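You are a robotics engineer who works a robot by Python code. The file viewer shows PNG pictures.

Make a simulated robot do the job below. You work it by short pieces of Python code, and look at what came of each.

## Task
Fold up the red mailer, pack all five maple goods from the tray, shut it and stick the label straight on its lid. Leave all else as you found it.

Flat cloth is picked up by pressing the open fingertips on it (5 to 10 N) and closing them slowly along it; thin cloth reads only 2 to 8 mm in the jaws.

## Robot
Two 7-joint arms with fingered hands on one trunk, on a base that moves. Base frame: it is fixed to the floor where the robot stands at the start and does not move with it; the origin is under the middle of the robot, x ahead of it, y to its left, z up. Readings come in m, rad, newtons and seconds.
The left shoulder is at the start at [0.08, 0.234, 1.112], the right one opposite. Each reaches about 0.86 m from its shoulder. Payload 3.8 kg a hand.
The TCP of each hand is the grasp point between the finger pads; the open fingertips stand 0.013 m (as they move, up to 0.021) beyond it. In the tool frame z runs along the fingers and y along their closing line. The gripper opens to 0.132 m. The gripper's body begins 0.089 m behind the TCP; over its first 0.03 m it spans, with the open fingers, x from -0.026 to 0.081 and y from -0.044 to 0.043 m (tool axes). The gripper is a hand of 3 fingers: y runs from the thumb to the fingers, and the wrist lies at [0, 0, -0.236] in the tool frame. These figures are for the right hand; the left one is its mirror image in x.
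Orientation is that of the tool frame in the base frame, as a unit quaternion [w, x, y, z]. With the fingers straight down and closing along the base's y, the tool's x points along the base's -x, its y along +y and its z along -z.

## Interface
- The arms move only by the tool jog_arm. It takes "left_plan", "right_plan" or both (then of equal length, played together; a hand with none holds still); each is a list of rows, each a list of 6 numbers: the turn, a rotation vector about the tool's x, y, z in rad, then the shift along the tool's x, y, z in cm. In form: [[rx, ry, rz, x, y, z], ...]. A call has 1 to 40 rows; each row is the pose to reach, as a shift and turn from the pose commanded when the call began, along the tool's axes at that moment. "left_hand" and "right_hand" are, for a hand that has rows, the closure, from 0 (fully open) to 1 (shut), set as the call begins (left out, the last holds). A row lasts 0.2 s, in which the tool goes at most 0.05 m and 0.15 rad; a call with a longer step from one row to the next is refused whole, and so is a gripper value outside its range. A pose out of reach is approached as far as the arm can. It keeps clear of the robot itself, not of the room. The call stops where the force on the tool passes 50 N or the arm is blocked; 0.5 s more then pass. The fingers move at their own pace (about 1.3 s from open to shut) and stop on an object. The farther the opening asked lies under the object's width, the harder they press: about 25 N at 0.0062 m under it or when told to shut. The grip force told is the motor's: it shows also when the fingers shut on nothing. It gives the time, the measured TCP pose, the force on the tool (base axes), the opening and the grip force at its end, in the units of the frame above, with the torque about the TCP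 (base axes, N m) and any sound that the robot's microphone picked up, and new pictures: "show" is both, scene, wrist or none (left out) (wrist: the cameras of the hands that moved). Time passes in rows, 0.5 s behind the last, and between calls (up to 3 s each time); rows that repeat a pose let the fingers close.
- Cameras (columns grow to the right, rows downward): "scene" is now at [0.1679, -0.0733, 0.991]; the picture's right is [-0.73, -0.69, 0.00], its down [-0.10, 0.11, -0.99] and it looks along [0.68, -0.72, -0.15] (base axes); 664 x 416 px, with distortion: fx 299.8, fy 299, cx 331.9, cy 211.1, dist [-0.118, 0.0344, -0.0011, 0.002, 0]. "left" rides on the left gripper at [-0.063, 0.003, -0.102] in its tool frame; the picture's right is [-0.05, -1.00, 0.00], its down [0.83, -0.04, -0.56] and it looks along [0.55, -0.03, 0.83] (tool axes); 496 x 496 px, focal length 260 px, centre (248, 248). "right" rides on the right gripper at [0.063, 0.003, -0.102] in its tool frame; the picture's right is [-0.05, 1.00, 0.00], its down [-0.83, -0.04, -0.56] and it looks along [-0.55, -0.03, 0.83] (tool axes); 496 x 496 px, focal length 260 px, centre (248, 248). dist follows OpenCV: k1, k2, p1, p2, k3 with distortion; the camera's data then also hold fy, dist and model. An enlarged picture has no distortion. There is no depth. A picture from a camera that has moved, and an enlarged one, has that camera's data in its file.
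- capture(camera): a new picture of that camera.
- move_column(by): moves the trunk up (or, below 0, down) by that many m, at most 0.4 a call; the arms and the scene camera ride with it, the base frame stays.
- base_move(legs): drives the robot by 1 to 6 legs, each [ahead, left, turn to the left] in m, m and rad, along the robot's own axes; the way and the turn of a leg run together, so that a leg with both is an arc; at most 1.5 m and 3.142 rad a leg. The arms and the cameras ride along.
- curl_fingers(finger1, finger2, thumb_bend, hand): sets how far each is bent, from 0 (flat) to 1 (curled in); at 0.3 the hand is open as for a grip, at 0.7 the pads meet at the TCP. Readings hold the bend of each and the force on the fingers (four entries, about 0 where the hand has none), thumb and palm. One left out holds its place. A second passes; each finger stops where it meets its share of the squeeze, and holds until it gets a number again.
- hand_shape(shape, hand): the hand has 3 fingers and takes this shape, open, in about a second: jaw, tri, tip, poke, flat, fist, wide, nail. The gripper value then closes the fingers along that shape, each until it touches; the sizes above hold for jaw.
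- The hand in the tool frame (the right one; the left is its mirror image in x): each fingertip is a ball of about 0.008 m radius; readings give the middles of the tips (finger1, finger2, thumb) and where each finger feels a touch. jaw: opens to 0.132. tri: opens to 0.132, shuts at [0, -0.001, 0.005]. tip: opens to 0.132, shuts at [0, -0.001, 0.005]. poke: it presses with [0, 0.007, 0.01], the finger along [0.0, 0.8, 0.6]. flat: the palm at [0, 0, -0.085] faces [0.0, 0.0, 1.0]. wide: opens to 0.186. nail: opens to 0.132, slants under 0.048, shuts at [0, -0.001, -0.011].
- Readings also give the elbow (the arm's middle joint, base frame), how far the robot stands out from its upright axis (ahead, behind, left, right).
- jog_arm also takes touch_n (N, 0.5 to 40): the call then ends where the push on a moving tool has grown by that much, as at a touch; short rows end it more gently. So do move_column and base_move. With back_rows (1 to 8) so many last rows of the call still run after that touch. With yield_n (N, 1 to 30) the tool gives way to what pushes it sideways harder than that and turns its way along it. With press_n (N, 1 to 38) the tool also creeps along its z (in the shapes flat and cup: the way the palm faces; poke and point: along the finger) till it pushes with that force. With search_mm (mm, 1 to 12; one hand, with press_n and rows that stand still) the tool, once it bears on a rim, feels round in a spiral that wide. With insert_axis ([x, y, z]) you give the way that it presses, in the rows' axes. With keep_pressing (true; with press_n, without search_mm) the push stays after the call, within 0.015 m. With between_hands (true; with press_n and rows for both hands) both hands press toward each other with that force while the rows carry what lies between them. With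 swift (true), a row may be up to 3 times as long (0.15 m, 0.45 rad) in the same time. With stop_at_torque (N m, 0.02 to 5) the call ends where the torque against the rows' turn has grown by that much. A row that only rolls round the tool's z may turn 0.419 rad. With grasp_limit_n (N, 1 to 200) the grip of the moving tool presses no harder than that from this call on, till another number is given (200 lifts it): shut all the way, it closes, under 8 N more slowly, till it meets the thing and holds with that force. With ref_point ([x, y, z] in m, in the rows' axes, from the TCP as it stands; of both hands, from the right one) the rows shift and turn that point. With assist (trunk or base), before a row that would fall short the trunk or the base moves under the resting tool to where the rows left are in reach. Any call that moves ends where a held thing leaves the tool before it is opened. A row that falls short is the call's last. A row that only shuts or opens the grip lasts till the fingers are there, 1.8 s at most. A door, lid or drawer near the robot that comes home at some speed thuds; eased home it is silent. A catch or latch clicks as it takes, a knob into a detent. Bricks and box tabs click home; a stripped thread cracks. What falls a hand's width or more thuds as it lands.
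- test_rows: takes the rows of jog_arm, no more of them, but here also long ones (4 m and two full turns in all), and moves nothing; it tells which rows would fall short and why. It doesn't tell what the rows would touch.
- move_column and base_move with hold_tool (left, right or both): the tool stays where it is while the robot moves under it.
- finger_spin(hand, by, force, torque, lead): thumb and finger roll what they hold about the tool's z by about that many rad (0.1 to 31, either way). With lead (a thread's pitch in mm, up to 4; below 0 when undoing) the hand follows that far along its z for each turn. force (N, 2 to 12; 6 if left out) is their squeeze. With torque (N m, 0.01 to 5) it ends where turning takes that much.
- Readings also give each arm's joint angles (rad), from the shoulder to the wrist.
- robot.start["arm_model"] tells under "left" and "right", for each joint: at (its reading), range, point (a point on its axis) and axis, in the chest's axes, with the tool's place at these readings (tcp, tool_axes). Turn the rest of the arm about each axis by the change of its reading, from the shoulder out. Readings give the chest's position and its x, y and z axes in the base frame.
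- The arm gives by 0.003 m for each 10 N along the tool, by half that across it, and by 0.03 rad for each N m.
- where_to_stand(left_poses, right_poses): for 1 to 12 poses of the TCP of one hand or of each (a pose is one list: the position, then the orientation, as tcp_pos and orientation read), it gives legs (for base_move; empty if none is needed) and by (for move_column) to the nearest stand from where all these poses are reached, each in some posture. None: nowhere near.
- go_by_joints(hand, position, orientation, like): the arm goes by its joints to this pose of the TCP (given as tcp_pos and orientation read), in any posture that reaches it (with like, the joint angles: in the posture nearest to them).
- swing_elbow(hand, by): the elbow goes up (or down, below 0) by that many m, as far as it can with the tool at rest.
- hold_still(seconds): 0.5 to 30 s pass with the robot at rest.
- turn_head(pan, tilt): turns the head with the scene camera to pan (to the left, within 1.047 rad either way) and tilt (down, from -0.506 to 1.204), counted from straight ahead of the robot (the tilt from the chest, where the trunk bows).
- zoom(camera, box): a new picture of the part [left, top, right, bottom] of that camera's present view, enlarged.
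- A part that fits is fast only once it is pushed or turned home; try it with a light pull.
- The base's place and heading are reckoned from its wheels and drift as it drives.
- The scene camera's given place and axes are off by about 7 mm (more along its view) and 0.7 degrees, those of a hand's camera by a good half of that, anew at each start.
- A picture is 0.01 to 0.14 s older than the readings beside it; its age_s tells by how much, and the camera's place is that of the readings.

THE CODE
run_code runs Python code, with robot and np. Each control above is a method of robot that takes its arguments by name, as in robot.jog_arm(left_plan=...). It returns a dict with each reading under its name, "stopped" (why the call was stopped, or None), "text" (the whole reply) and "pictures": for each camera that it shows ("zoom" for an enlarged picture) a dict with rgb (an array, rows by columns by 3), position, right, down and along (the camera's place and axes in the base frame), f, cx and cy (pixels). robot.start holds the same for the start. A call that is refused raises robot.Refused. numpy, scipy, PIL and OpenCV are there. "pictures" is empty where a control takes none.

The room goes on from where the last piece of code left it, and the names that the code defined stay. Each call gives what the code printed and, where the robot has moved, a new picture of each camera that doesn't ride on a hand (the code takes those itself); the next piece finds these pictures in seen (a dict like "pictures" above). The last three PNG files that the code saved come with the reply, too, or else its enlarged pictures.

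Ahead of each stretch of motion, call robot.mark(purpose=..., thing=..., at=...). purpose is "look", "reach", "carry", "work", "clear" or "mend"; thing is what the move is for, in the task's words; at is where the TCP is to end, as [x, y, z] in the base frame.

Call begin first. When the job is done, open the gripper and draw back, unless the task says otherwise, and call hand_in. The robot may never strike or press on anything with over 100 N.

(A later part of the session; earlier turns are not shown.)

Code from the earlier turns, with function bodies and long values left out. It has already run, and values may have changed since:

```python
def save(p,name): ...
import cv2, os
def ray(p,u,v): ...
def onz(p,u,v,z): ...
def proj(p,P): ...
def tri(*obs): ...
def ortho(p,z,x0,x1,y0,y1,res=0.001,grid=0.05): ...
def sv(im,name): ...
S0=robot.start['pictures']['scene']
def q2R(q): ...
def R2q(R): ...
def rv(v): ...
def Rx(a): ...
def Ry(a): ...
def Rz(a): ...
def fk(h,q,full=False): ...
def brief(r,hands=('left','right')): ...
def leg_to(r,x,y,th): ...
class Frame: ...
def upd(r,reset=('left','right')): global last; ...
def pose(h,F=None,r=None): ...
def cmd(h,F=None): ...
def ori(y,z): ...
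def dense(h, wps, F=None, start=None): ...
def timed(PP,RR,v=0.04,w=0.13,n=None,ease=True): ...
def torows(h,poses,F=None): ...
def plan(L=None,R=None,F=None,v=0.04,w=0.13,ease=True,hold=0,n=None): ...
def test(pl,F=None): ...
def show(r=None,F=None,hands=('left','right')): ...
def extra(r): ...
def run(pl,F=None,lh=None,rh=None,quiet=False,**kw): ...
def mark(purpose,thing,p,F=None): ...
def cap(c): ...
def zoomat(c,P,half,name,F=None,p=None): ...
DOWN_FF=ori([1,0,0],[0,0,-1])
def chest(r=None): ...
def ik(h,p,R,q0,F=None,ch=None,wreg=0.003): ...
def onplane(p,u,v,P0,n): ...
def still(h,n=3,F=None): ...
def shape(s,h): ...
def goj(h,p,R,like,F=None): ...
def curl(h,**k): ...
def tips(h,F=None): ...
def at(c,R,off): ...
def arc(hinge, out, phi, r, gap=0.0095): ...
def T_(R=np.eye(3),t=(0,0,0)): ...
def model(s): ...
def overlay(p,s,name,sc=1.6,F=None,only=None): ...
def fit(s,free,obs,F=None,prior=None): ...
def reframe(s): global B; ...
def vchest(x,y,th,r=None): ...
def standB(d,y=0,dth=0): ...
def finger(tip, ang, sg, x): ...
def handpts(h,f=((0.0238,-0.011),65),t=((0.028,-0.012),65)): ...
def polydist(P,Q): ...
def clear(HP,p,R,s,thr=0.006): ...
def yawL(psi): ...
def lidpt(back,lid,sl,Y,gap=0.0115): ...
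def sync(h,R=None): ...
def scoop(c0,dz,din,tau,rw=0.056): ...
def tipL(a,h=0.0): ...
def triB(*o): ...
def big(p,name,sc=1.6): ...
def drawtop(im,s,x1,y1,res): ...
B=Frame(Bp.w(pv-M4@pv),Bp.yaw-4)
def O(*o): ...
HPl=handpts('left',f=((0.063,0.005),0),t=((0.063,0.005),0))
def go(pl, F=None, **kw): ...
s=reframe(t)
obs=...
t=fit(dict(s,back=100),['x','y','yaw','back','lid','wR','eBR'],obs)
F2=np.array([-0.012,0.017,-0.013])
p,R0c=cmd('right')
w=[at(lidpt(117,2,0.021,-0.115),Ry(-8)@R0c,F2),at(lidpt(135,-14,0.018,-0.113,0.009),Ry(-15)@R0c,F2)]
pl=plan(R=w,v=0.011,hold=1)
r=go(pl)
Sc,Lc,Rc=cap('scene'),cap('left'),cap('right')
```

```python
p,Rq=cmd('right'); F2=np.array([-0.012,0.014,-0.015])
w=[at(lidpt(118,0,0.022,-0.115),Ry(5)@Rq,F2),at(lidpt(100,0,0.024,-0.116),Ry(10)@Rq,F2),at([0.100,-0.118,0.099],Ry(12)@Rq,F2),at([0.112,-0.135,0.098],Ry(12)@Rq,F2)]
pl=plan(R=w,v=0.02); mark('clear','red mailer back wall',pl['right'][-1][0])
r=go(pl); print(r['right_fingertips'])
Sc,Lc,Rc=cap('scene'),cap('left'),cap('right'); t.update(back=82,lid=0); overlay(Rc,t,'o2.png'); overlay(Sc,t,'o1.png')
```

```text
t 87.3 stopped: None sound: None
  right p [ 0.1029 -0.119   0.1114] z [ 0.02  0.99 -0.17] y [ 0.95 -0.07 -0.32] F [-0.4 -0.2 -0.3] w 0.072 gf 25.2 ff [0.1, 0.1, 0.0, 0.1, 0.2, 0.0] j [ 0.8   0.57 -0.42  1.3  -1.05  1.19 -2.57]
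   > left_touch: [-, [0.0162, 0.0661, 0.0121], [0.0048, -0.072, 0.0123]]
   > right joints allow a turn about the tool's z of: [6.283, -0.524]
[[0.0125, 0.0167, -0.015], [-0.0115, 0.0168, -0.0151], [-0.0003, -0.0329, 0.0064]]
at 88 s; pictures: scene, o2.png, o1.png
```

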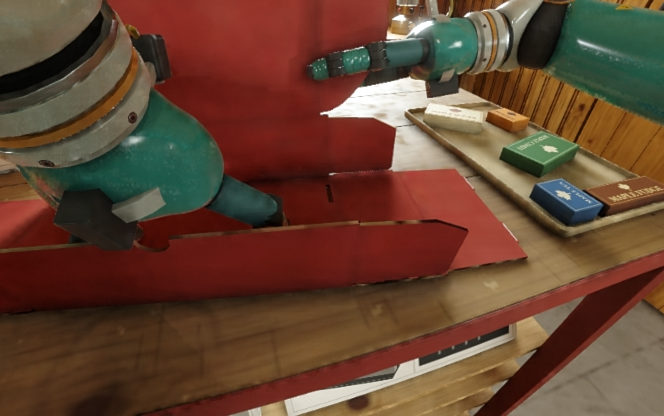

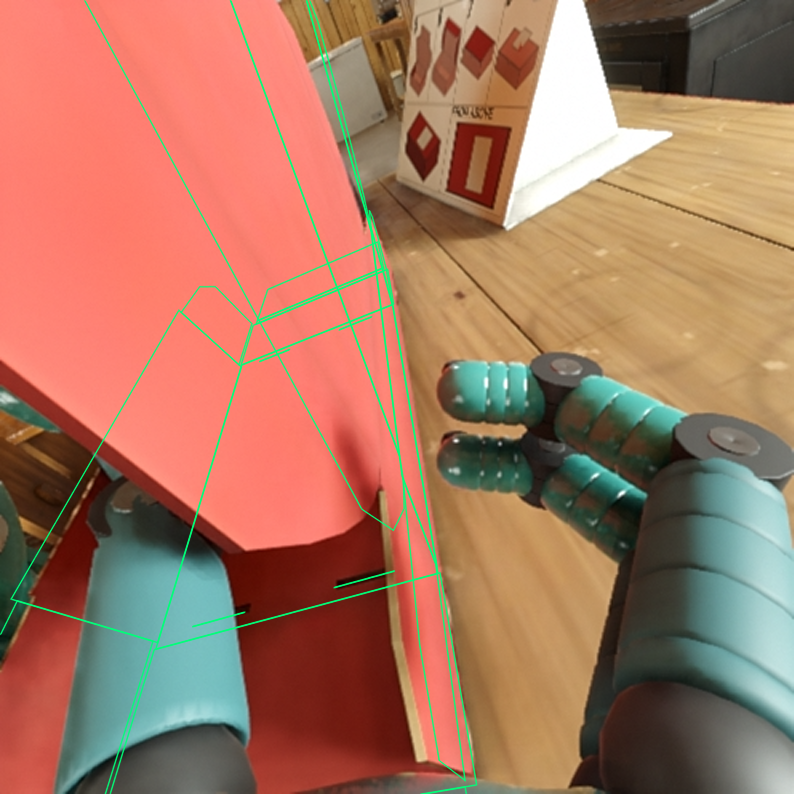

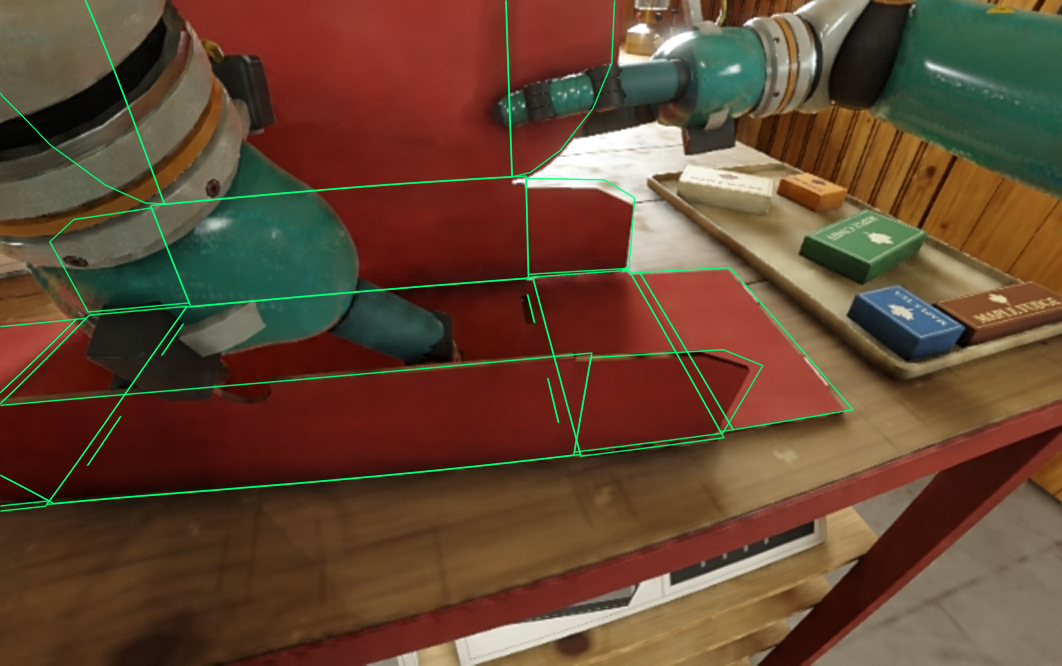

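```python
t.update(back=88,lid=0,wR=0,eBR=0,x=-0.001,y=0,yaw=0.6); s=reframe(t); sync('left')
ER=Rx(58)@DOWN_FF; EL=Rx(-58)@DOWN_FF
p0=pose('left')[0]; p,Rq=cmd('right')
Lw=[(p0+[0.002,0,0.025],None),([-0.025,0.03,0.10],Ry(-8)@yawL(-15)),([-0.02,0.14,0.125],Rx(-18)@yawL(-60)),([-0.005,0.215,0.10],Rx(-45)@yawL(-88)),([0,0.222,0.062],EL)]
Rw=[([0.092,-0.16,0.112],None),([0.085,-0.215,0.112],None),([0.03,-0.235,0.09],Rx(65)@DOWN_FF),([0,-0.222,0.062],ER)]
pl=plan(L=Lw,R=Rw,w=0.145); test(pl)
HPr2=handpts('right',f=((0.063,0.005),0),t=((0.063,0.005),0))
for (p,R),(p2,R2) in zip(pl['left'],pl['right']): print(p.round(3),clear(HPl,p,R,s,0.01),'|',p2.round(3),clear(HPr2,p2,R2,s,0.01))
```

```text
sync left [-0.0038  0.0021 -0.0137]
17 rows: every row is in reach
left fingertips at the last pose, as now bent (base frame): [[0.705, -0.374, 0.932], [0.707, -0.361, 0.912], [0.583, -0.337, 0.924]]
right fingertips at the last pose, as now bent (base frame): [[0.552, -0.791, 0.942], [0.549, -0.803, 0.922], [0.507, -0.767, 0.921]]
[-0.035 -0.     0.023] f2tip-base:4 thtip-base:6 f20-front:8 f2tip-table:7 thtip-table:9 | [ 0.1   -0.126  0.111] 
[-0.032  0.001  0.058]  | [ 0.096 -0.142  0.112] 
[-0.028  0.012  0.083]  | [ 0.092 -0.158  0.112] 
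[-0.025  0.028  0.099]  | [ 0.09  -0.174  0.112] 
[-0.024  0.043  0.106]  | [ 0.089 -0.19   0.112] 
[-0.023  0.061  0.113]  | [ 0.087 -0.206  0.112] 
[-0.023  0.081  0.118]  | [ 0.083 -0.217  0.112] 
[-0.022  0.101  0.122]  | [ 0.079 -0.222  0.111] 
[-0.021  0.121  0.124]  | [ 0.072 -0.226  0.109] 
[-0.02   0.139  0.125]  | [ 0.065 -0.229  0.106] 
[-0.018  0.157  0.124]  | [ 0.057 -0.232  0.103] 
[-0.015  0.175  0.121]  | [ 0.047 -0.234  0.099] 
[-0.012  0.193  0.115]  | [ 0.038 -0.235  0.094] 
[-0.008  0.207  0.108]  | [ 0.028 -0.235  0.089] 
[-0.005  0.216  0.099]  | [ 0.016 -0.231  0.078] 
[-0.002  0.221  0.076]  | [ 0.005 -0.225  0.067] 
[-0.     0.222  0.062]  | [ 0.    -0.222  0.062]
at 91 s; pictures: scene
```

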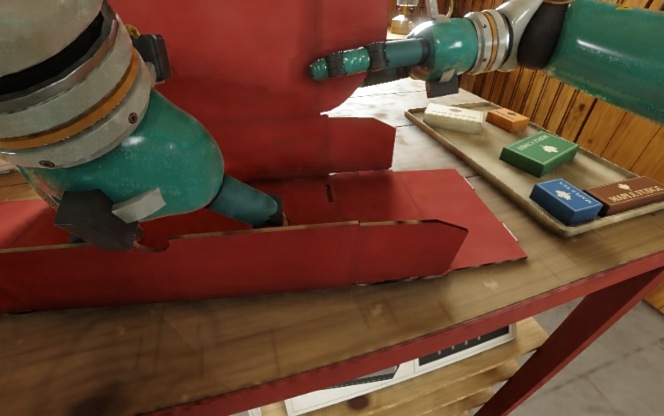

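```python
sv(cv2.resize(S0['rgb'][190:275,80:200],None,fx=7,fy=7,interpolation=cv2.INTER_CUBIC),'o1.png')
def hgt(p,b,tp):
    P=onz(p,*b,0.861); o,d=ray(p,*tp); tt=((P-o)[:2]@d[:2])/(d[:2]@d[:2]); return B.l(P),B.l(o+d*tt)
print(hgt(S0,(183.5,257),(179.5,214))); print(hgt(S0,(97.5,266),(91.5,217))); print(hgt(S0,(188,244),(185,203)))
```

```text
(array([-0.0695,  0.3351,  0.    ]), array([-0.0694,  0.3356,  0.0644]))
(array([-0.0578,  0.4465,  0.    ]), array([-0.0577,  0.4461,  0.0677]))
(array([0.0093, 0.3201, 0.    ]), array([0.0093, 0.3199, 0.0713]))
at 91 s; pictures: o1.png
```

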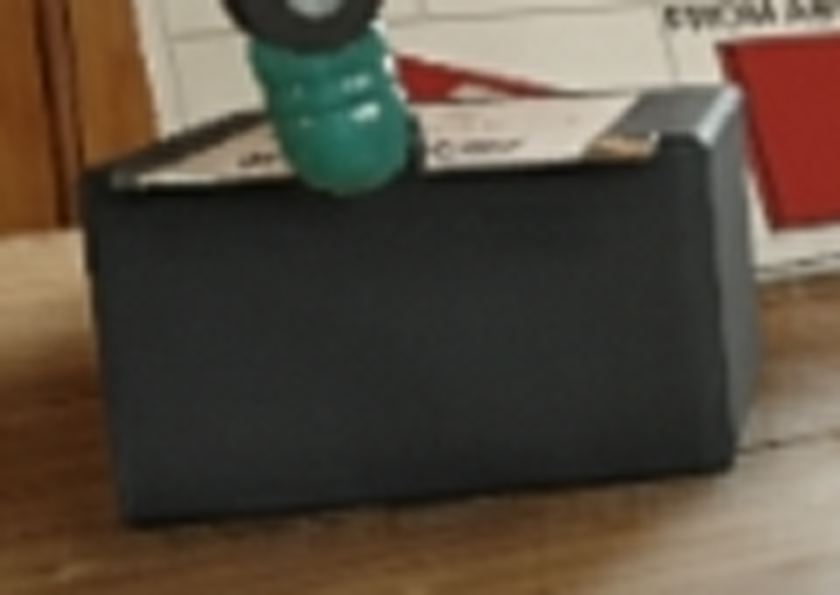

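```python
ER=Rx(48)@DOWN_FF; EL=Rx(-48)@DOWN_FF
Lw=[(p0+[0.002,0,0.025],None),([-0.025,0.03,0.10],Ry(-8)@yawL(-15)),([-0.02,0.14,0.125],Rx(-15)@yawL(-60)),([-0.005,0.215,0.105],Rx(-38)@yawL(-88)),([0,0.222,0.07],EL)]
Rw=[([0.092,-0.16,0.112],None),([0.085,-0.215,0.112],None),([0.03,-0.235,0.095],Rx(60)@DOWN_FF),([0,-0.222,0.07],ER)]
pl=plan(L=Lw,R=Rw,w=0.145); mark('reach','red mailer ears',[0,-0.222,0.07])
r=go(pl,rh=0.17)
r=shape('wide','left'); r=shape('wide','right'); show(); print(r['left_fingertips'],r['right_fingertips'])
Sc,Lc,Rc=cap('scene'),cap('left'),cap('right'); overlay(Rc,s,'o2.png'); overlay(Sc,s,'o1.png'); overlay(Lc,s,'o3.png')
```

```text
t 95.2 stopped: None sound: None
  left p [-0.0012  0.2222  0.0718] z [ 0.01 -0.73 -0.68] y [ 1.    0.03 -0.01] F [0.1 0.8 0.1] w 0.1077 gf 0.1 ff [0.0, 0.0, 0.1, 0.0, 0.0, 0.0] j [ 0.6   1.48 -0.67  1.7  -0.81  1.13 -3.01]
  right p [-0.0028 -0.2232  0.072 ] z [-0.01  0.74 -0.67] y [ 1.    0.   -0.01] F [ 0.1 -0.7  0.5] w 0.1083 gf 0.0 ff [0.0, 0.0, 0.0, 0.1, 0.0, 0.1] j [ 0.66  0.98 -0.44  1.84 -1.35  1.28 -2.51]
   > left joints allow a turn about the tool's z of: [0.0, -6.283]
   > right joints allow a turn about the tool's z of: [6.283, -0.524]
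t 97.0 stopped: None sound: None
  left p [-0.0012  0.2222  0.0716] z [ 0.01 -0.74 -0.68] y [ 1.    0.03 -0.01] F [-0.9  0.5 -0.1] w 0.1859 gf 0.0 ff [0.0, 0.0, 0.0, 0.1, 0.0, 0.1] j [ 0.6   1.48 -0.67  1.7  -0.81  1.13 -3.01]
  right p [-0.0026 -0.2232  0.0718] z [-0.01  0.74 -0.67] y [ 1.    0.   -0.01] F [0.3 0.5 0.5] w 0.1844 gf 0.1 ff [0.1, 0.1, 0.0, 0.1, 0.0, 0.0] j [ 0.66  0.98 -0.44  1.84 -1.34  1.28 -2.52]
[[-0.0116, 0.1022, -0.0129], [0.011, 0.1018, -0.0126], [-0.0002, -0.1007, -0.015]] [[0.0127, 0.1008, -0.012], [-0.0127, 0.1016, -0.0118], [0.0006, -0.0995, -0.0134]]
at 97 s; pictures: scene, o2.png, o1.png, o3.png
```

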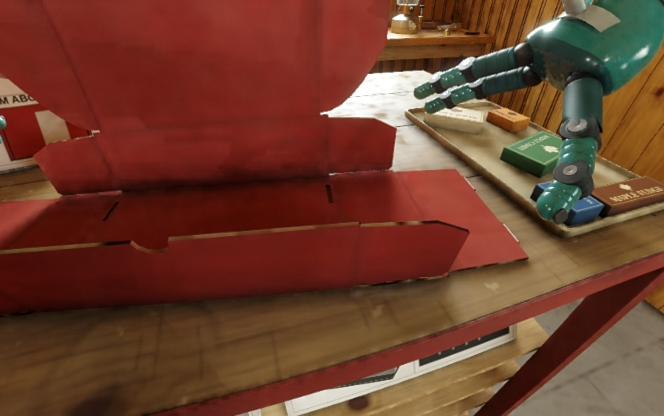

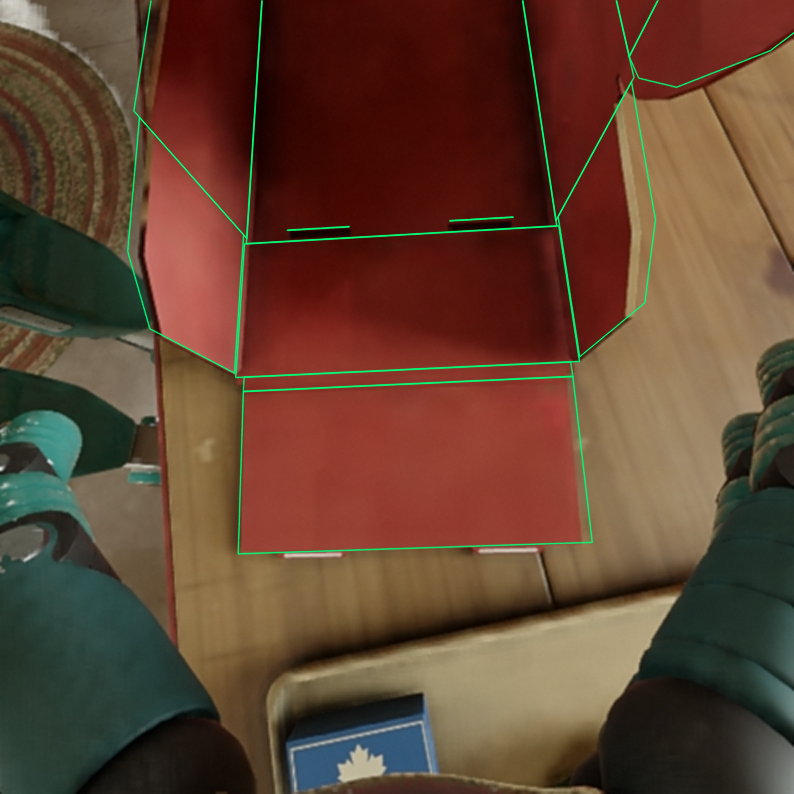

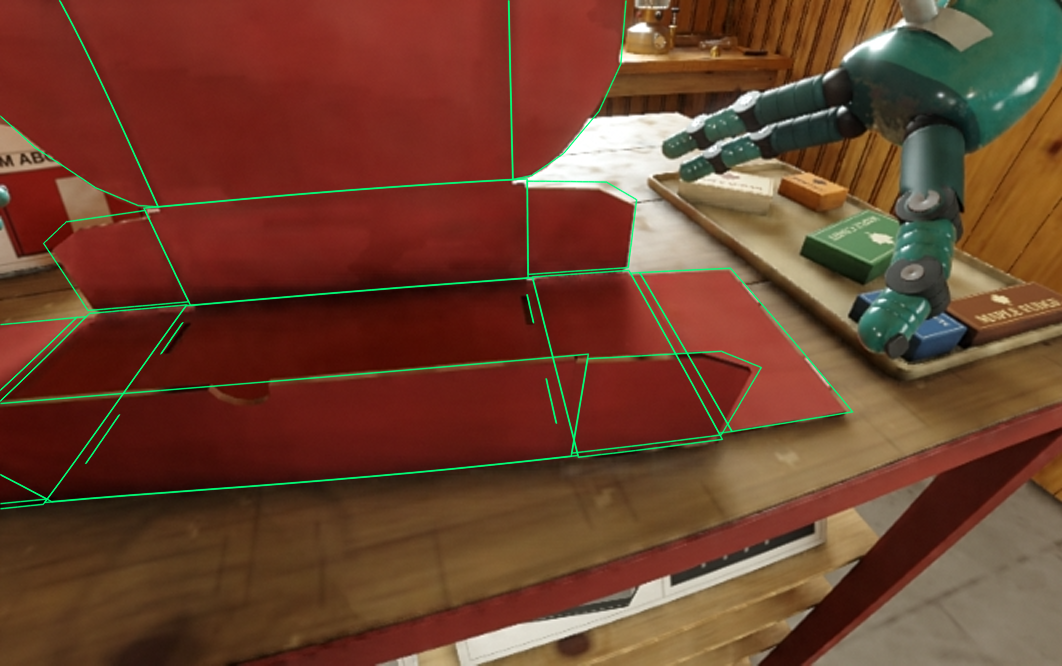

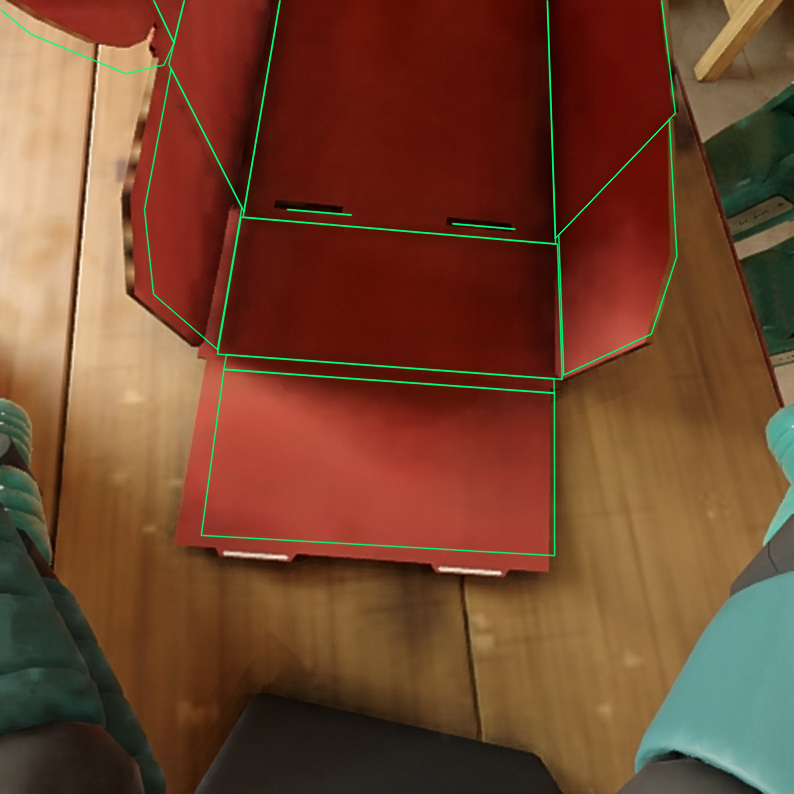

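```python
obs=O((Rc,'slotFR',1,288,236),(Rc,'slotFR',0,350,233),(Rc,'slotBR',0,449,227),(Rc,'slotBR',1,512,224),(Rc,'bR',3,238,553),(Rc,'bR',2,582,541),(Rc,'eBR',2,626,316),(Rc,'eBR',3,631,236),(Rc,'eFR',3,146,258),
(Lc,'slotBL',1,275,204),(Lc,'slotBL',0,343,209),(Lc,'slotFL',0,447,221),(Lc,'slotFL',1,514,226),(Lc,'bL',2,176,545),(Lc,'bL',3,549,571),(Lc,'oL',2,198,356),(Lc,'eBL',2,135,292),(Lc,'eBL',3,133,197),(Lc,'eFL',2,650,338))
t=fit(s,['x','y','yaw','front','back','oL','aL','oR'],obs); overlay(Rc,t,'o2.png'); overlay(Lc,t,'o3.png')
print(model(t)['bL'])
```

```text
{'x': 0.0019, 'y': -0.0005, 'yaw': -0.8, 'front': 82.7, 'back': 90.8, 'oL': 2.1, 'aL': 2.6, 'oR': -2.0} res mm [3.4 3.3 2.6 2.6 1.2 1.3 3.6 4.4 5.3 2.3 1.5 1.3 3.4 5.3 4.9 4.9 3.8 2.7 4.8]
[[-0.0712  0.2033  0.0063]
 [ 0.0808  0.2011  0.0063]
 [ 0.0798  0.2724  0.0122]
 [-0.0681  0.2745  0.0122]]
at 97 s; pictures: o2.png, o3.png
```

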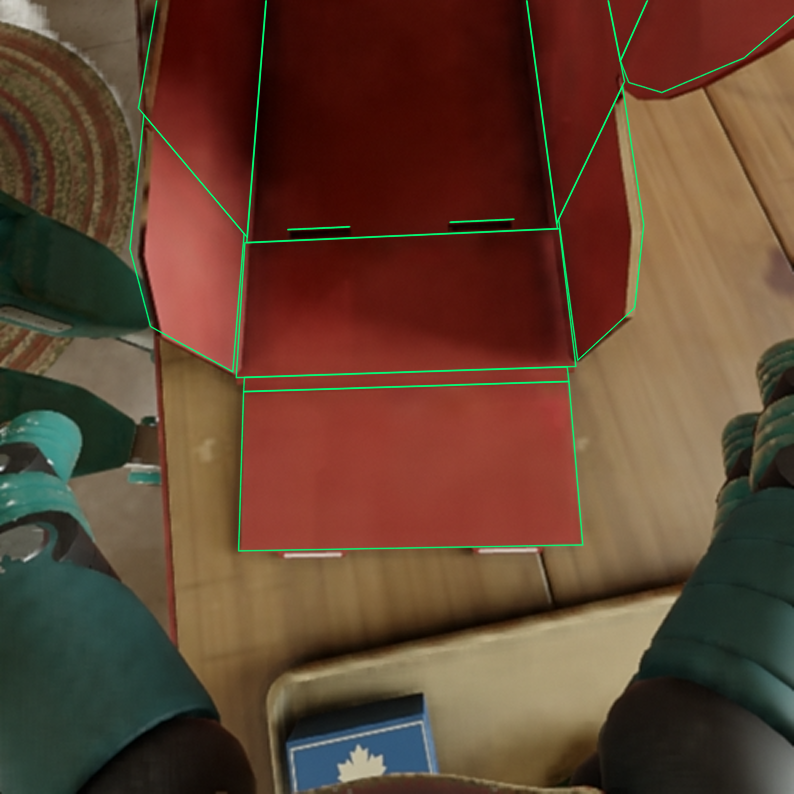

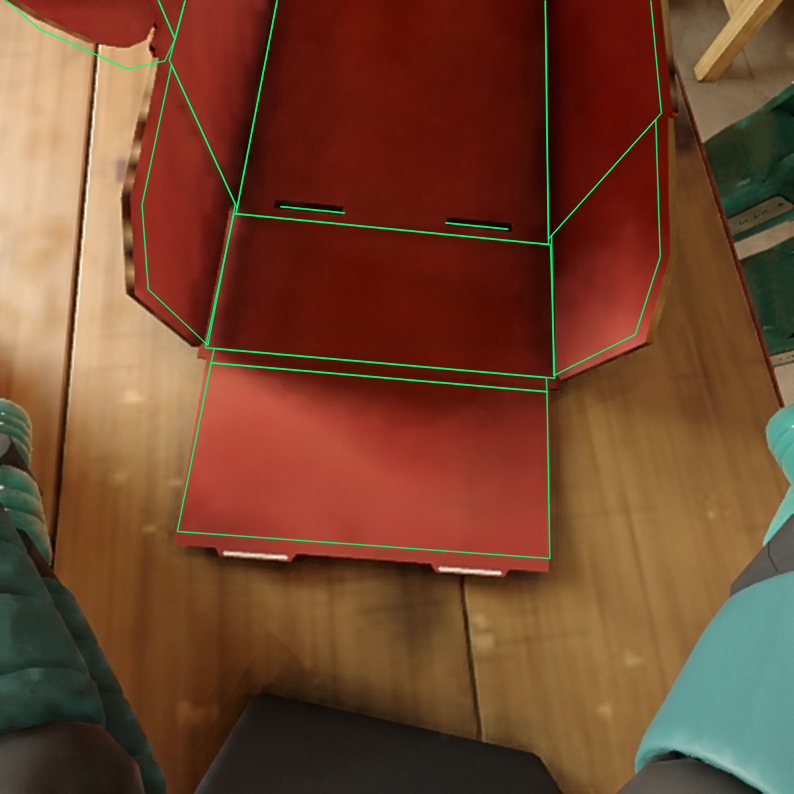

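```python
t.update(oR=0); s=reframe(t)
pl=plan(L=[([0,0.183,0.041],EL)],R=[([0,-0.183,0.040],ER)],v=0.02); test(pl)
mark('reach','red mailer ears',[0,-0.183,0.04]); r=go(pl)
mark('work','red mailer ears',[0,-0.172,0.04])
pl=plan(L=[([-0.001,0.173,0.040],EL)],R=[([-0.001,-0.173,0.039],ER)],n=8,ease=False); r=go(pl,lh=0.52,rh=0.52,grasp_limit_n=15)
print(r['left_fingertips'],r['right_fingertips'])
Sc,Lc,Rc=cap('scene'),cap('left'),cap('right'); s.update(eFL=40,eFR=40,eBL=40,eBR=40); overlay(Rc,s,'o2.png'); overlay(Lc,s,'o3.png')
```

```text
4 rows: every row is in reach
left fingertips at the last pose, as now bent (base frame): [[0.741, -0.411, 0.92], [0.745, -0.396, 0.902], [0.546, -0.353, 0.915]]
right fingertips at the last pose, as now bent (base frame): [[0.644, -0.77, 0.919], [0.639, -0.786, 0.901], [0.447, -0.726, 0.912]]
t 98.3 stopped: None sound: None
  left p [-0.0014  0.1831  0.0415] z [ 0.   -0.73 -0.68] y [ 1.    0.02 -0.02] F [ 0.4  0.1 -0.8] w 0.1859 gf 0.1 ff [0.0, 0.0, 0.1, 0.0, 0.0, 0.0] j [ 0.64  1.38 -0.72  1.72 -0.92  1.07 -2.94]
  right p [-0.0026 -0.1847  0.0423] z [ 0.    0.75 -0.67] y [ 1. -0.  0.] F [0.4 0.3 0.1] w 0.1848 gf 0.0 ff [0.0, 0.0, 0.0, 0.0, 0.1, 0.0] j [ 0.66  0.89 -0.53  1.86 -1.46  1.21 -2.46]
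   > left joints allow a turn about the tool's z of: [0.175, -6.283]
   > right joints allow a turn about the tool's z of: [5.585, -0.524]
t 100.5 stopped: None sound: None
  left p [-0.0045  0.1738  0.0427] z [ 0.   -0.73 -0.68] y [ 1.    0.02 -0.02] F [0.5 1.4 1.5] w 0.1144 gf 15.3 ff [0.7, 2.3, 0.0, 0.0, 3.7, 0.0] j [ 0.65  1.37 -0.73  1.74 -0.93  1.06 -2.92]
  right p [-0.0015 -0.1732  0.0395] z [-0.    0.75 -0.67] y [ 1.  0. -0.] F [-1.1 -0.2  2.4] w 0.104 gf 10.4 ff [1.1, 1.6, 0.0, 0.0, 3.5, 0.1] j [ 0.67  0.87 -0.55  1.85 -1.48  1.2  -2.44]
   > left_touch: [[-0.0118, 0.0451, 0.0107], [0.0105, 0.0435, 0.0096], [-0.0021, -0.0633, 0.0088]]
   > right_touch: [[0.0126, 0.0461, 0.011], [-0.0108, 0.0449, 0.0099], [0.0021, -0.0513, 0.0107]]
   > left joints allow a turn about the tool's z of: [0.175, -6.283]
   > right joints allow a turn about the tool's z of: [6.283, -0.524]
[[-0.0117, 0.0515, 0.0089], [0.0118, 0.0499, 0.0071], [0.0003, -0.069, 0.006]] [[0.0113, 0.0533, 0.008], [-0.0119, 0.0507, 0.0085], [-0.0003, -0.0556, 0.0073]]
at 101 s; pictures: scene, o2.png, o3.png
```

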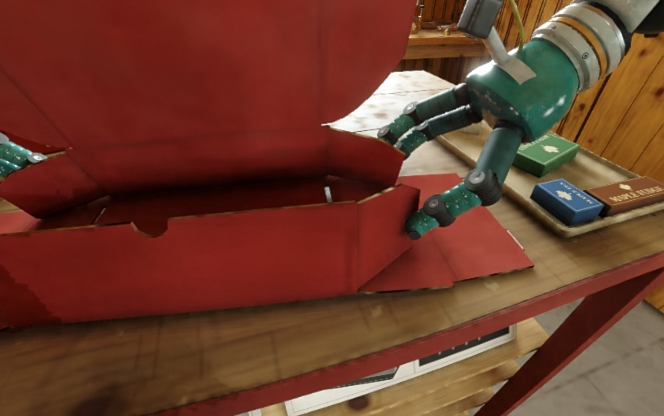

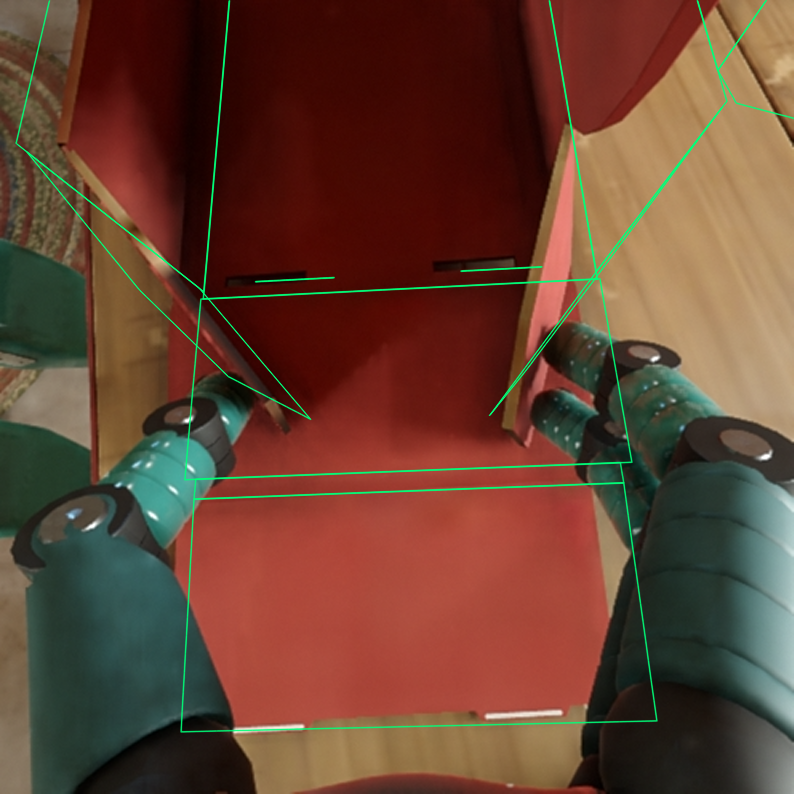

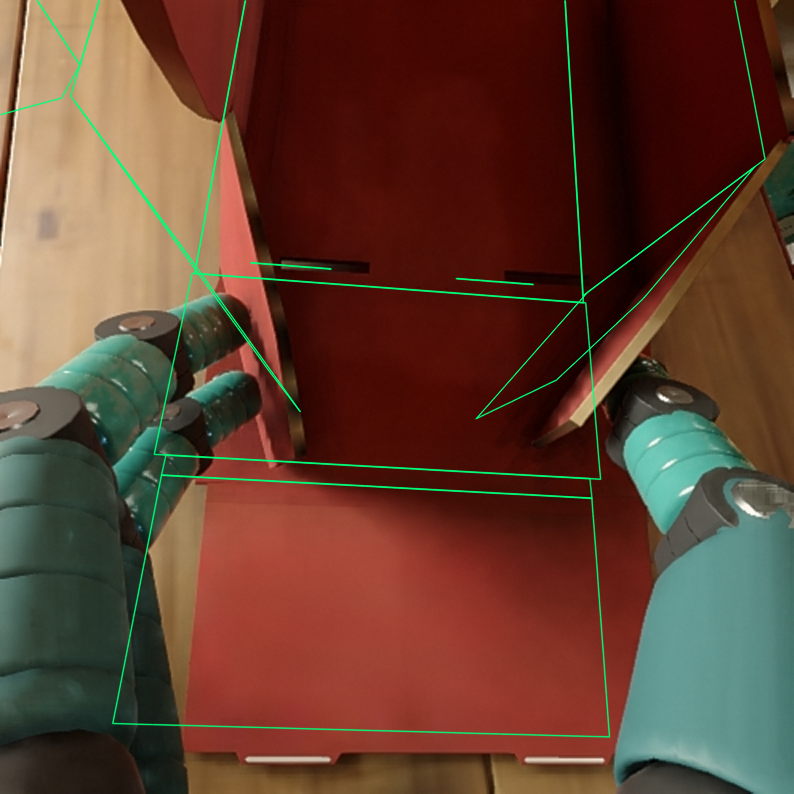

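```python
obs=O((Rc,'slotFR',1,226,283),(Rc,'slotFR',0,306,278),(Rc,'slotBR',0,433,268),(Rc,'slotBR',1,513,264),(Rc,'eBR',2,503,428),(Rc,'eFR',2,279,417),(Rc,'back',2,567,125),(Rc,'front',2,69,143),
(Lc,'slotBL',1,281,264),(Lc,'slotBL',0,369,269),(Lc,'slotFL',0,504,275),(Lc,'eBL',2,306,452),(Lc,'eFL',2,570,421),(Lc,'back',3,232,112),(Lc,'front',3,778,143),(Lc,'bL',2,184,750))
t=fit(s,['x','y','yaw','front','back','eFL','eFR','eBL','eBR'],obs); overlay(Rc,t,'o2.png'); overlay(Lc,t,'o3.png')
```

```text
{'x': -0.0138, 'y': 0.0003, 'yaw': 1.6, 'front': 99.9, 'back': 108.4, 'eFL': 32.4, 'eFR': 36.9, 'eBL': 17.1, 'eBR': 21.9} res mm [1.4 0.8 0.7 0.6 1.4 5.1 2.4 1.5 4.7 2.2 3.5 3.7 2.1 4.6 6.4 3.6]
at 101 s; pictures: o2.png, o3.png
```

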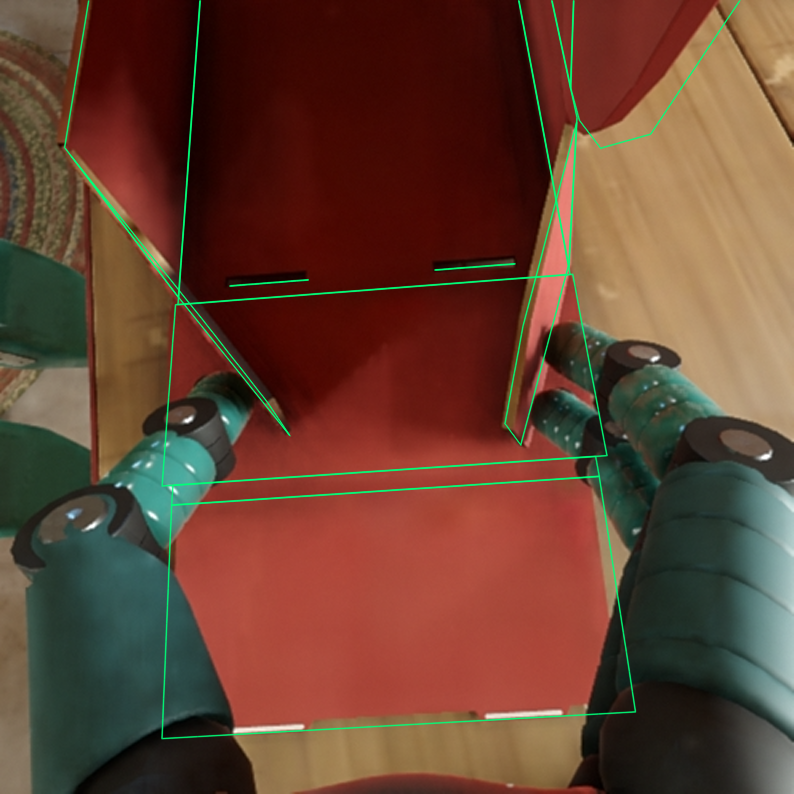

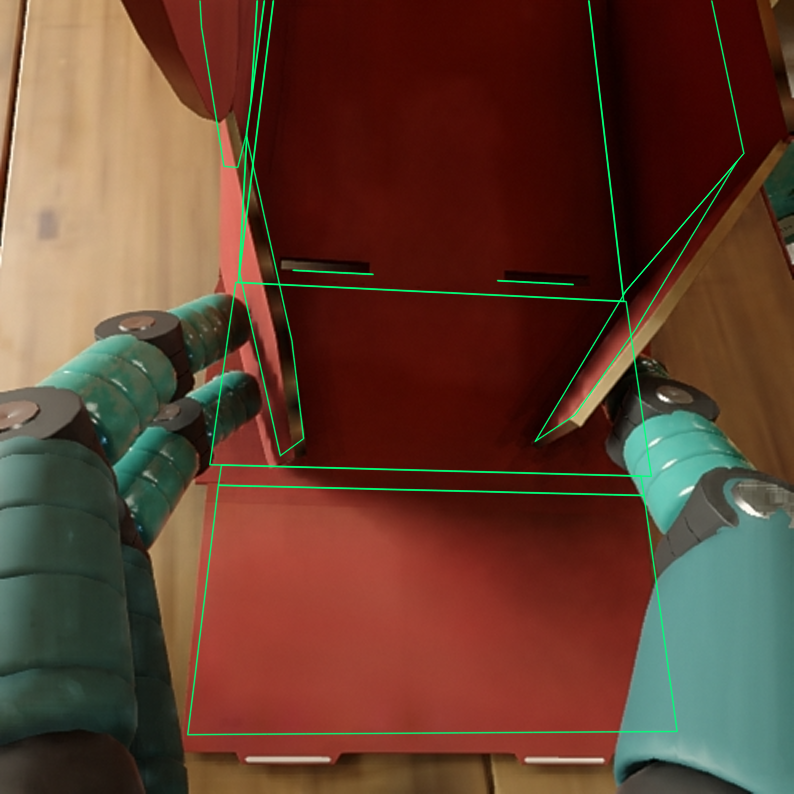

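```python
t.update(yaw=1.0); s=reframe(t)
pA=plan(L=[([0.0,0.150,0.040],EL)],R=[([0.0,-0.150,0.039],ER)],n=5,ease=False)
pl={h:pA[h]+timed(*dense(h,[([-0.002,sg*0.093,0.040],None)],start=pA[h][-1]),v=0.009,ease=False) for h,sg in (('left',1),('right',-1))}
test(pl); mark('work','red mailer ears',[0,-0.093,0.04])
r=go(pl,lh=0.73,rh=0.73,grasp_limit_n=200)
print(r['left_fingertips'],r['right_fingertips'])
Sc,Lc,Rc=cap('scene'),cap('left'),cap('right'); s.update(eFL=135,eFR=135,eBL=135,eBR=135,front=78,back=86); overlay(Rc,s,'o2.png'); overlay(Lc,s,'o3.png')
```

```text
12 rows: every row is in reach
left fingertips at the last pose, as now bent (base frame): [[0.647, -0.495, 0.905], [0.649, -0.478, 0.888], [0.539, -0.46, 0.899]]
right fingertips at the last pose, as now bent (base frame): [[0.608, -0.652, 0.907], [0.603, -0.667, 0.889], [0.505, -0.636, 0.9]]
t 103.0 stopped: stopped in row 8 (right hand): the held thing left the tool; the commanded pose is now the measured one sound: None
  left p [-0.0016  0.1438  0.041 ] z [ 0.01 -0.73 -0.68] y [ 1.    0.02 -0.01] F [ 1.2 -0.6  0. ] w 0.0419 gf 12.5 ff [0.1, 0.1, 0.1, 0.0, 0.0, 0.0] j [ 0.64  1.38 -0.74  1.87 -0.99  0.96 -2.81]
  right p [-0.0009 -0.1459  0.04  ] z [-0.    0.75 -0.67] y [ 1.   -0.   -0.01] F [-0.3  0.8 -0.1] w 0.0492 gf 0.0 ff [0.1, 0.1, 0.0, 0.0, 0.0, 0.1] j [ 0.7   0.83 -0.59  1.89 -1.53  1.18 -2.37]
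   > left joints allow a turn about the tool's z of: [0.349, -6.283]
   > right joints allow a turn about the tool's z of: [5.411, -0.524]
   > stopped in row 8 (right hand): the held thing left the tool; the commanded pose is now the measured one
sync left [0.0007 0.0012 0.0015]
sync right [0.0009 0.0004 0.0007]
t 105.0 stopped: None sound: None
  left p [-0.0042  0.095   0.0392] z [-0.01 -0.74 -0.67] y [ 1. -0. -0.] F [ 0.7  0.5 -0.6] w 0.0494 gf 0.1 ff [0.0, 0.0, 0.0, 0.0, 0.0, 0.6] j [ 0.7   1.29 -0.79  1.92 -1.1   0.91 -2.68]
  right p [-0.0026 -0.0928  0.0408] z [ 0.    0.74 -0.67] y [ 1. -0.  0.] F [ 0.4  0.3 -0.3] w 0.0502 gf 0.0 ff [0.0, 0.1, 0.0, 0.0, 0.0, 0.6] j [ 0.76  0.73 -0.67  1.9  -1.64  1.15 -2.25]
   > left joints allow a turn about the tool's z of: [0.349, -6.283]
   > right joints allow a turn about the tool's z of: [5.236, -0.698]
[[-0.0126, 0.0331, 0.0067], [0.0125, 0.0331, 0.0051], [-0.0002, -0.0334, 0.0036]] [[0.0122, 0.0327, 0.0052], [-0.0131, 0.0338, 0.0047], [0.0003, -0.0336, 0.0039]]
at 105 s; pictures: scene, o2.png, o3.png
```

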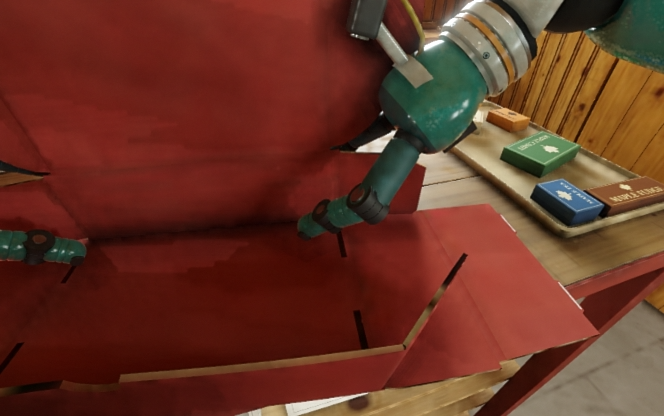

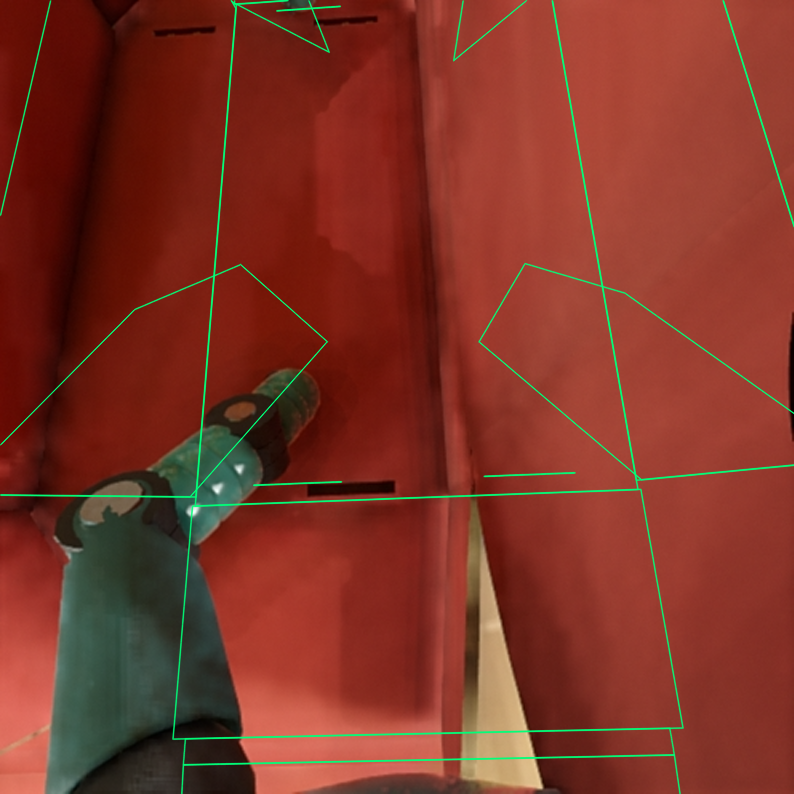

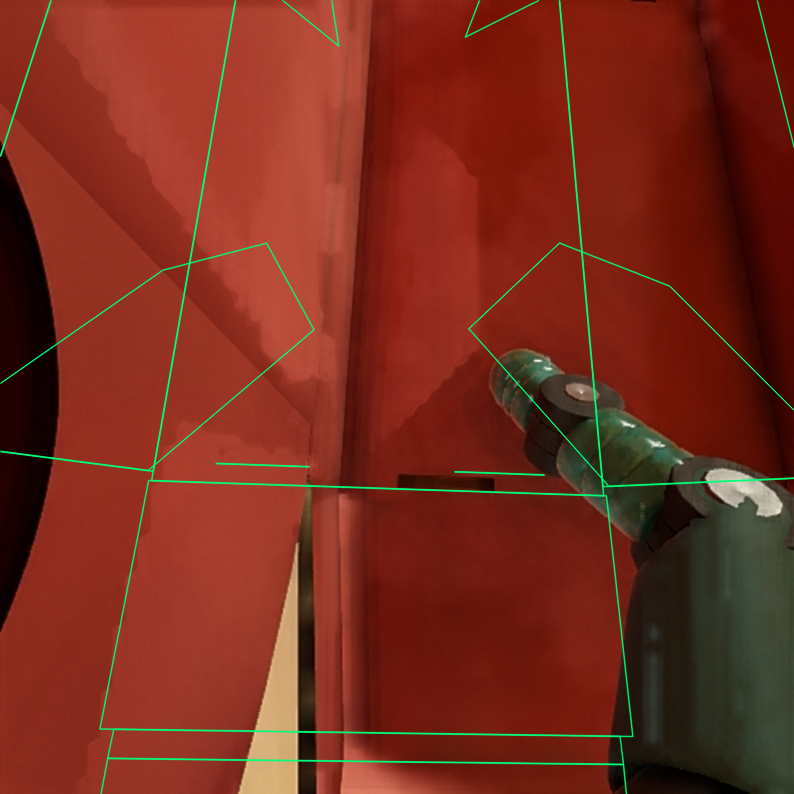

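```python
big(Sc,'o1.png'); big(Rc,'o2.png'); big(Lc,'o3.png')
```

```text
at 105 s; pictures: o1.png, o2.png, o3.png
```

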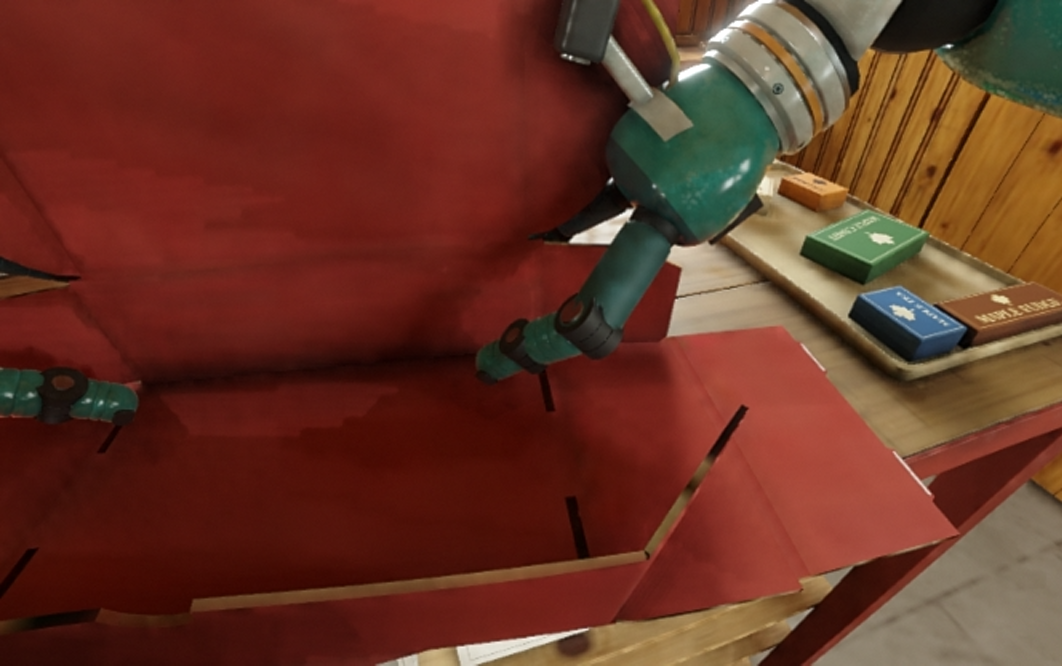

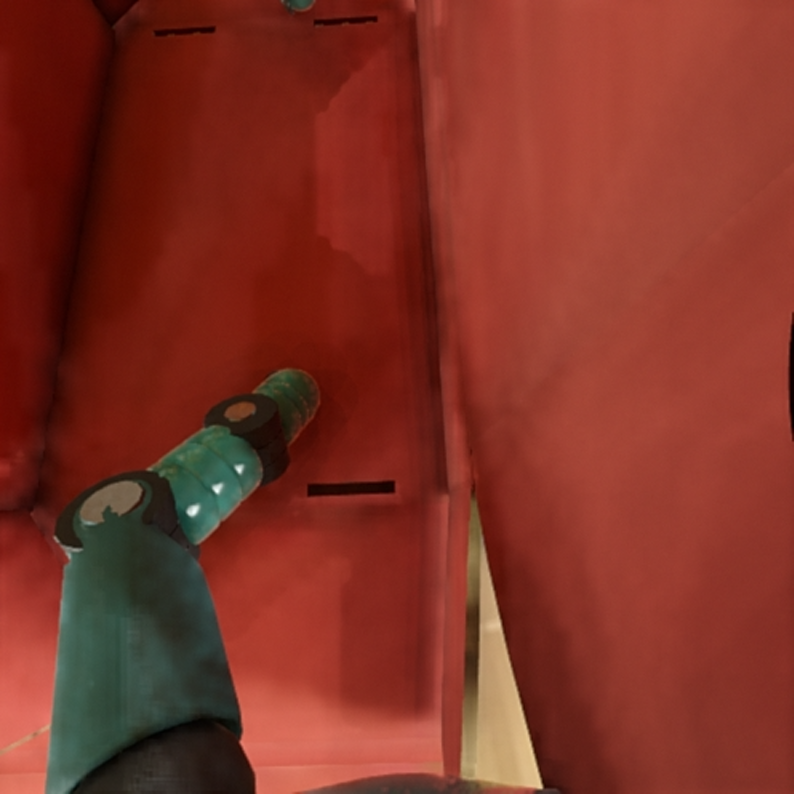

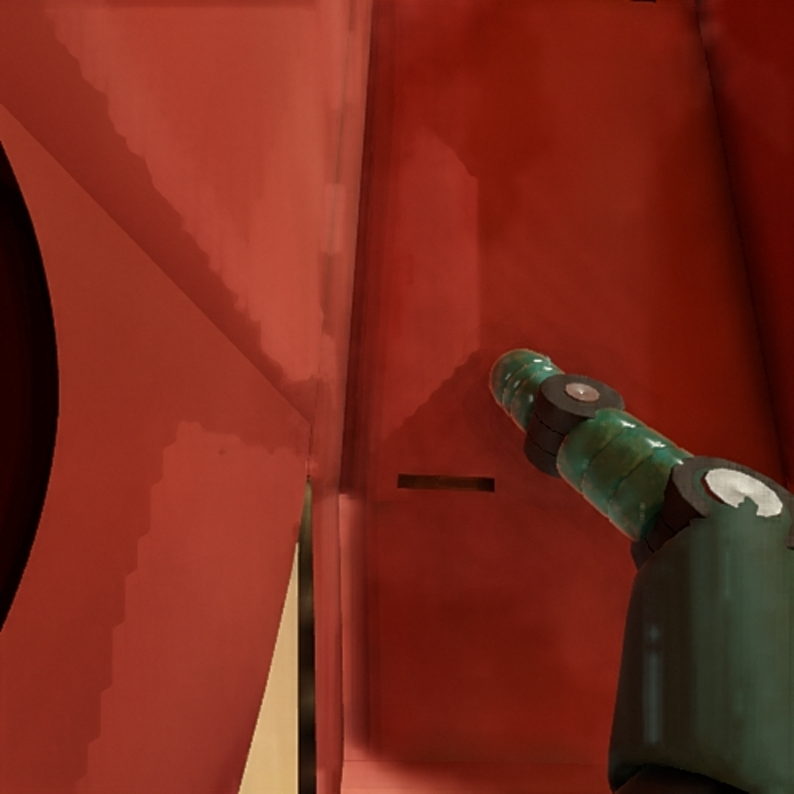

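```python
obs=O((Rc,'slotBR',0,308,490),(Rc,'slotBR',1,395,487),(Rc,'slotFL',1,155,33),(Rc,'slotFL',0,215,30),(Rc,'slotBL',0,315,23),(Rc,'slotBL',1,378,19),
(Lc,'slotBL',1,398,481),(Lc,'slotBL',0,494,485),(Sc,'slotFR',0,570,497),(Sc,'front',2,644,551),(Sc,'eFR',3,711,462),(Sc,'back',2,545,242),(Sc,'eBR',2,682,266))
t=fit(dict(s,eFL=35,eFR=35,eBL=10,eBR=10,front=85,back=90),['x','y','yaw','front','back','eFR','eBR'],obs)
pl=plan(L=[([-0.003,0.14,0.05],EL),([-0.012,0.235,0.085],EL)],R=[([-0.003,-0.14,0.05],ER),([-0.012,-0.235,0.085],ER)],v=0.025); mark('mend','red mailer ears',pl['right'][-1][0])
r=go(pl,lh=0.6,rh=0.6)
Sc,Lc,Rc=cap('scene'),cap('left'),cap('right'); overlay(Rc,t,'o2.png'); overlay(Lc,t,'o3.png'); overlay(Sc,t,'o1.png')
```

```text
{'x': -0.0652, 'y': 0.0007, 'yaw': -0.3, 'front': 82.2, 'back': 94.9, 'eFR': 45.6, 'eBR': 2.2} res mm [ 4.   3.6  5.9  6.4  6.1  6.1  3.8  4.   2.   3.8 12.3  1.4  1.6]
t 107.5 stopped: None sound: None
  left p [-0.014   0.2328  0.0841] z [-0.   -0.74 -0.67] y [ 1. -0. -0.] F [-0.2  0.5 -0.7] w 0.0744 gf 0.1 ff [0.1, 0.0, 0.0, 0.0, 0.0, 0.1] j [ 0.4   1.49 -0.43  1.75 -0.83  1.2  -3.01]
  right p [-0.0126 -0.2342  0.0839] z [ 0.    0.74 -0.67] y [ 1. -0.  0.] F [ 0.3 -0.1 -0.1] w 0.0731 gf 0.1 ff [0.1, 0.0, 0.0, 0.1, 0.0, 0.0] j [ 0.6   1.04 -0.41  1.93 -1.31  1.26 -2.5 ]
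   > left joints allow a turn about the tool's z of: [0.175, -6.283]
   > right joints allow a turn about the tool's z of: [5.76, -0.524]
at 108 s; pictures: scene, o2.png, o3.png, o1.png
```

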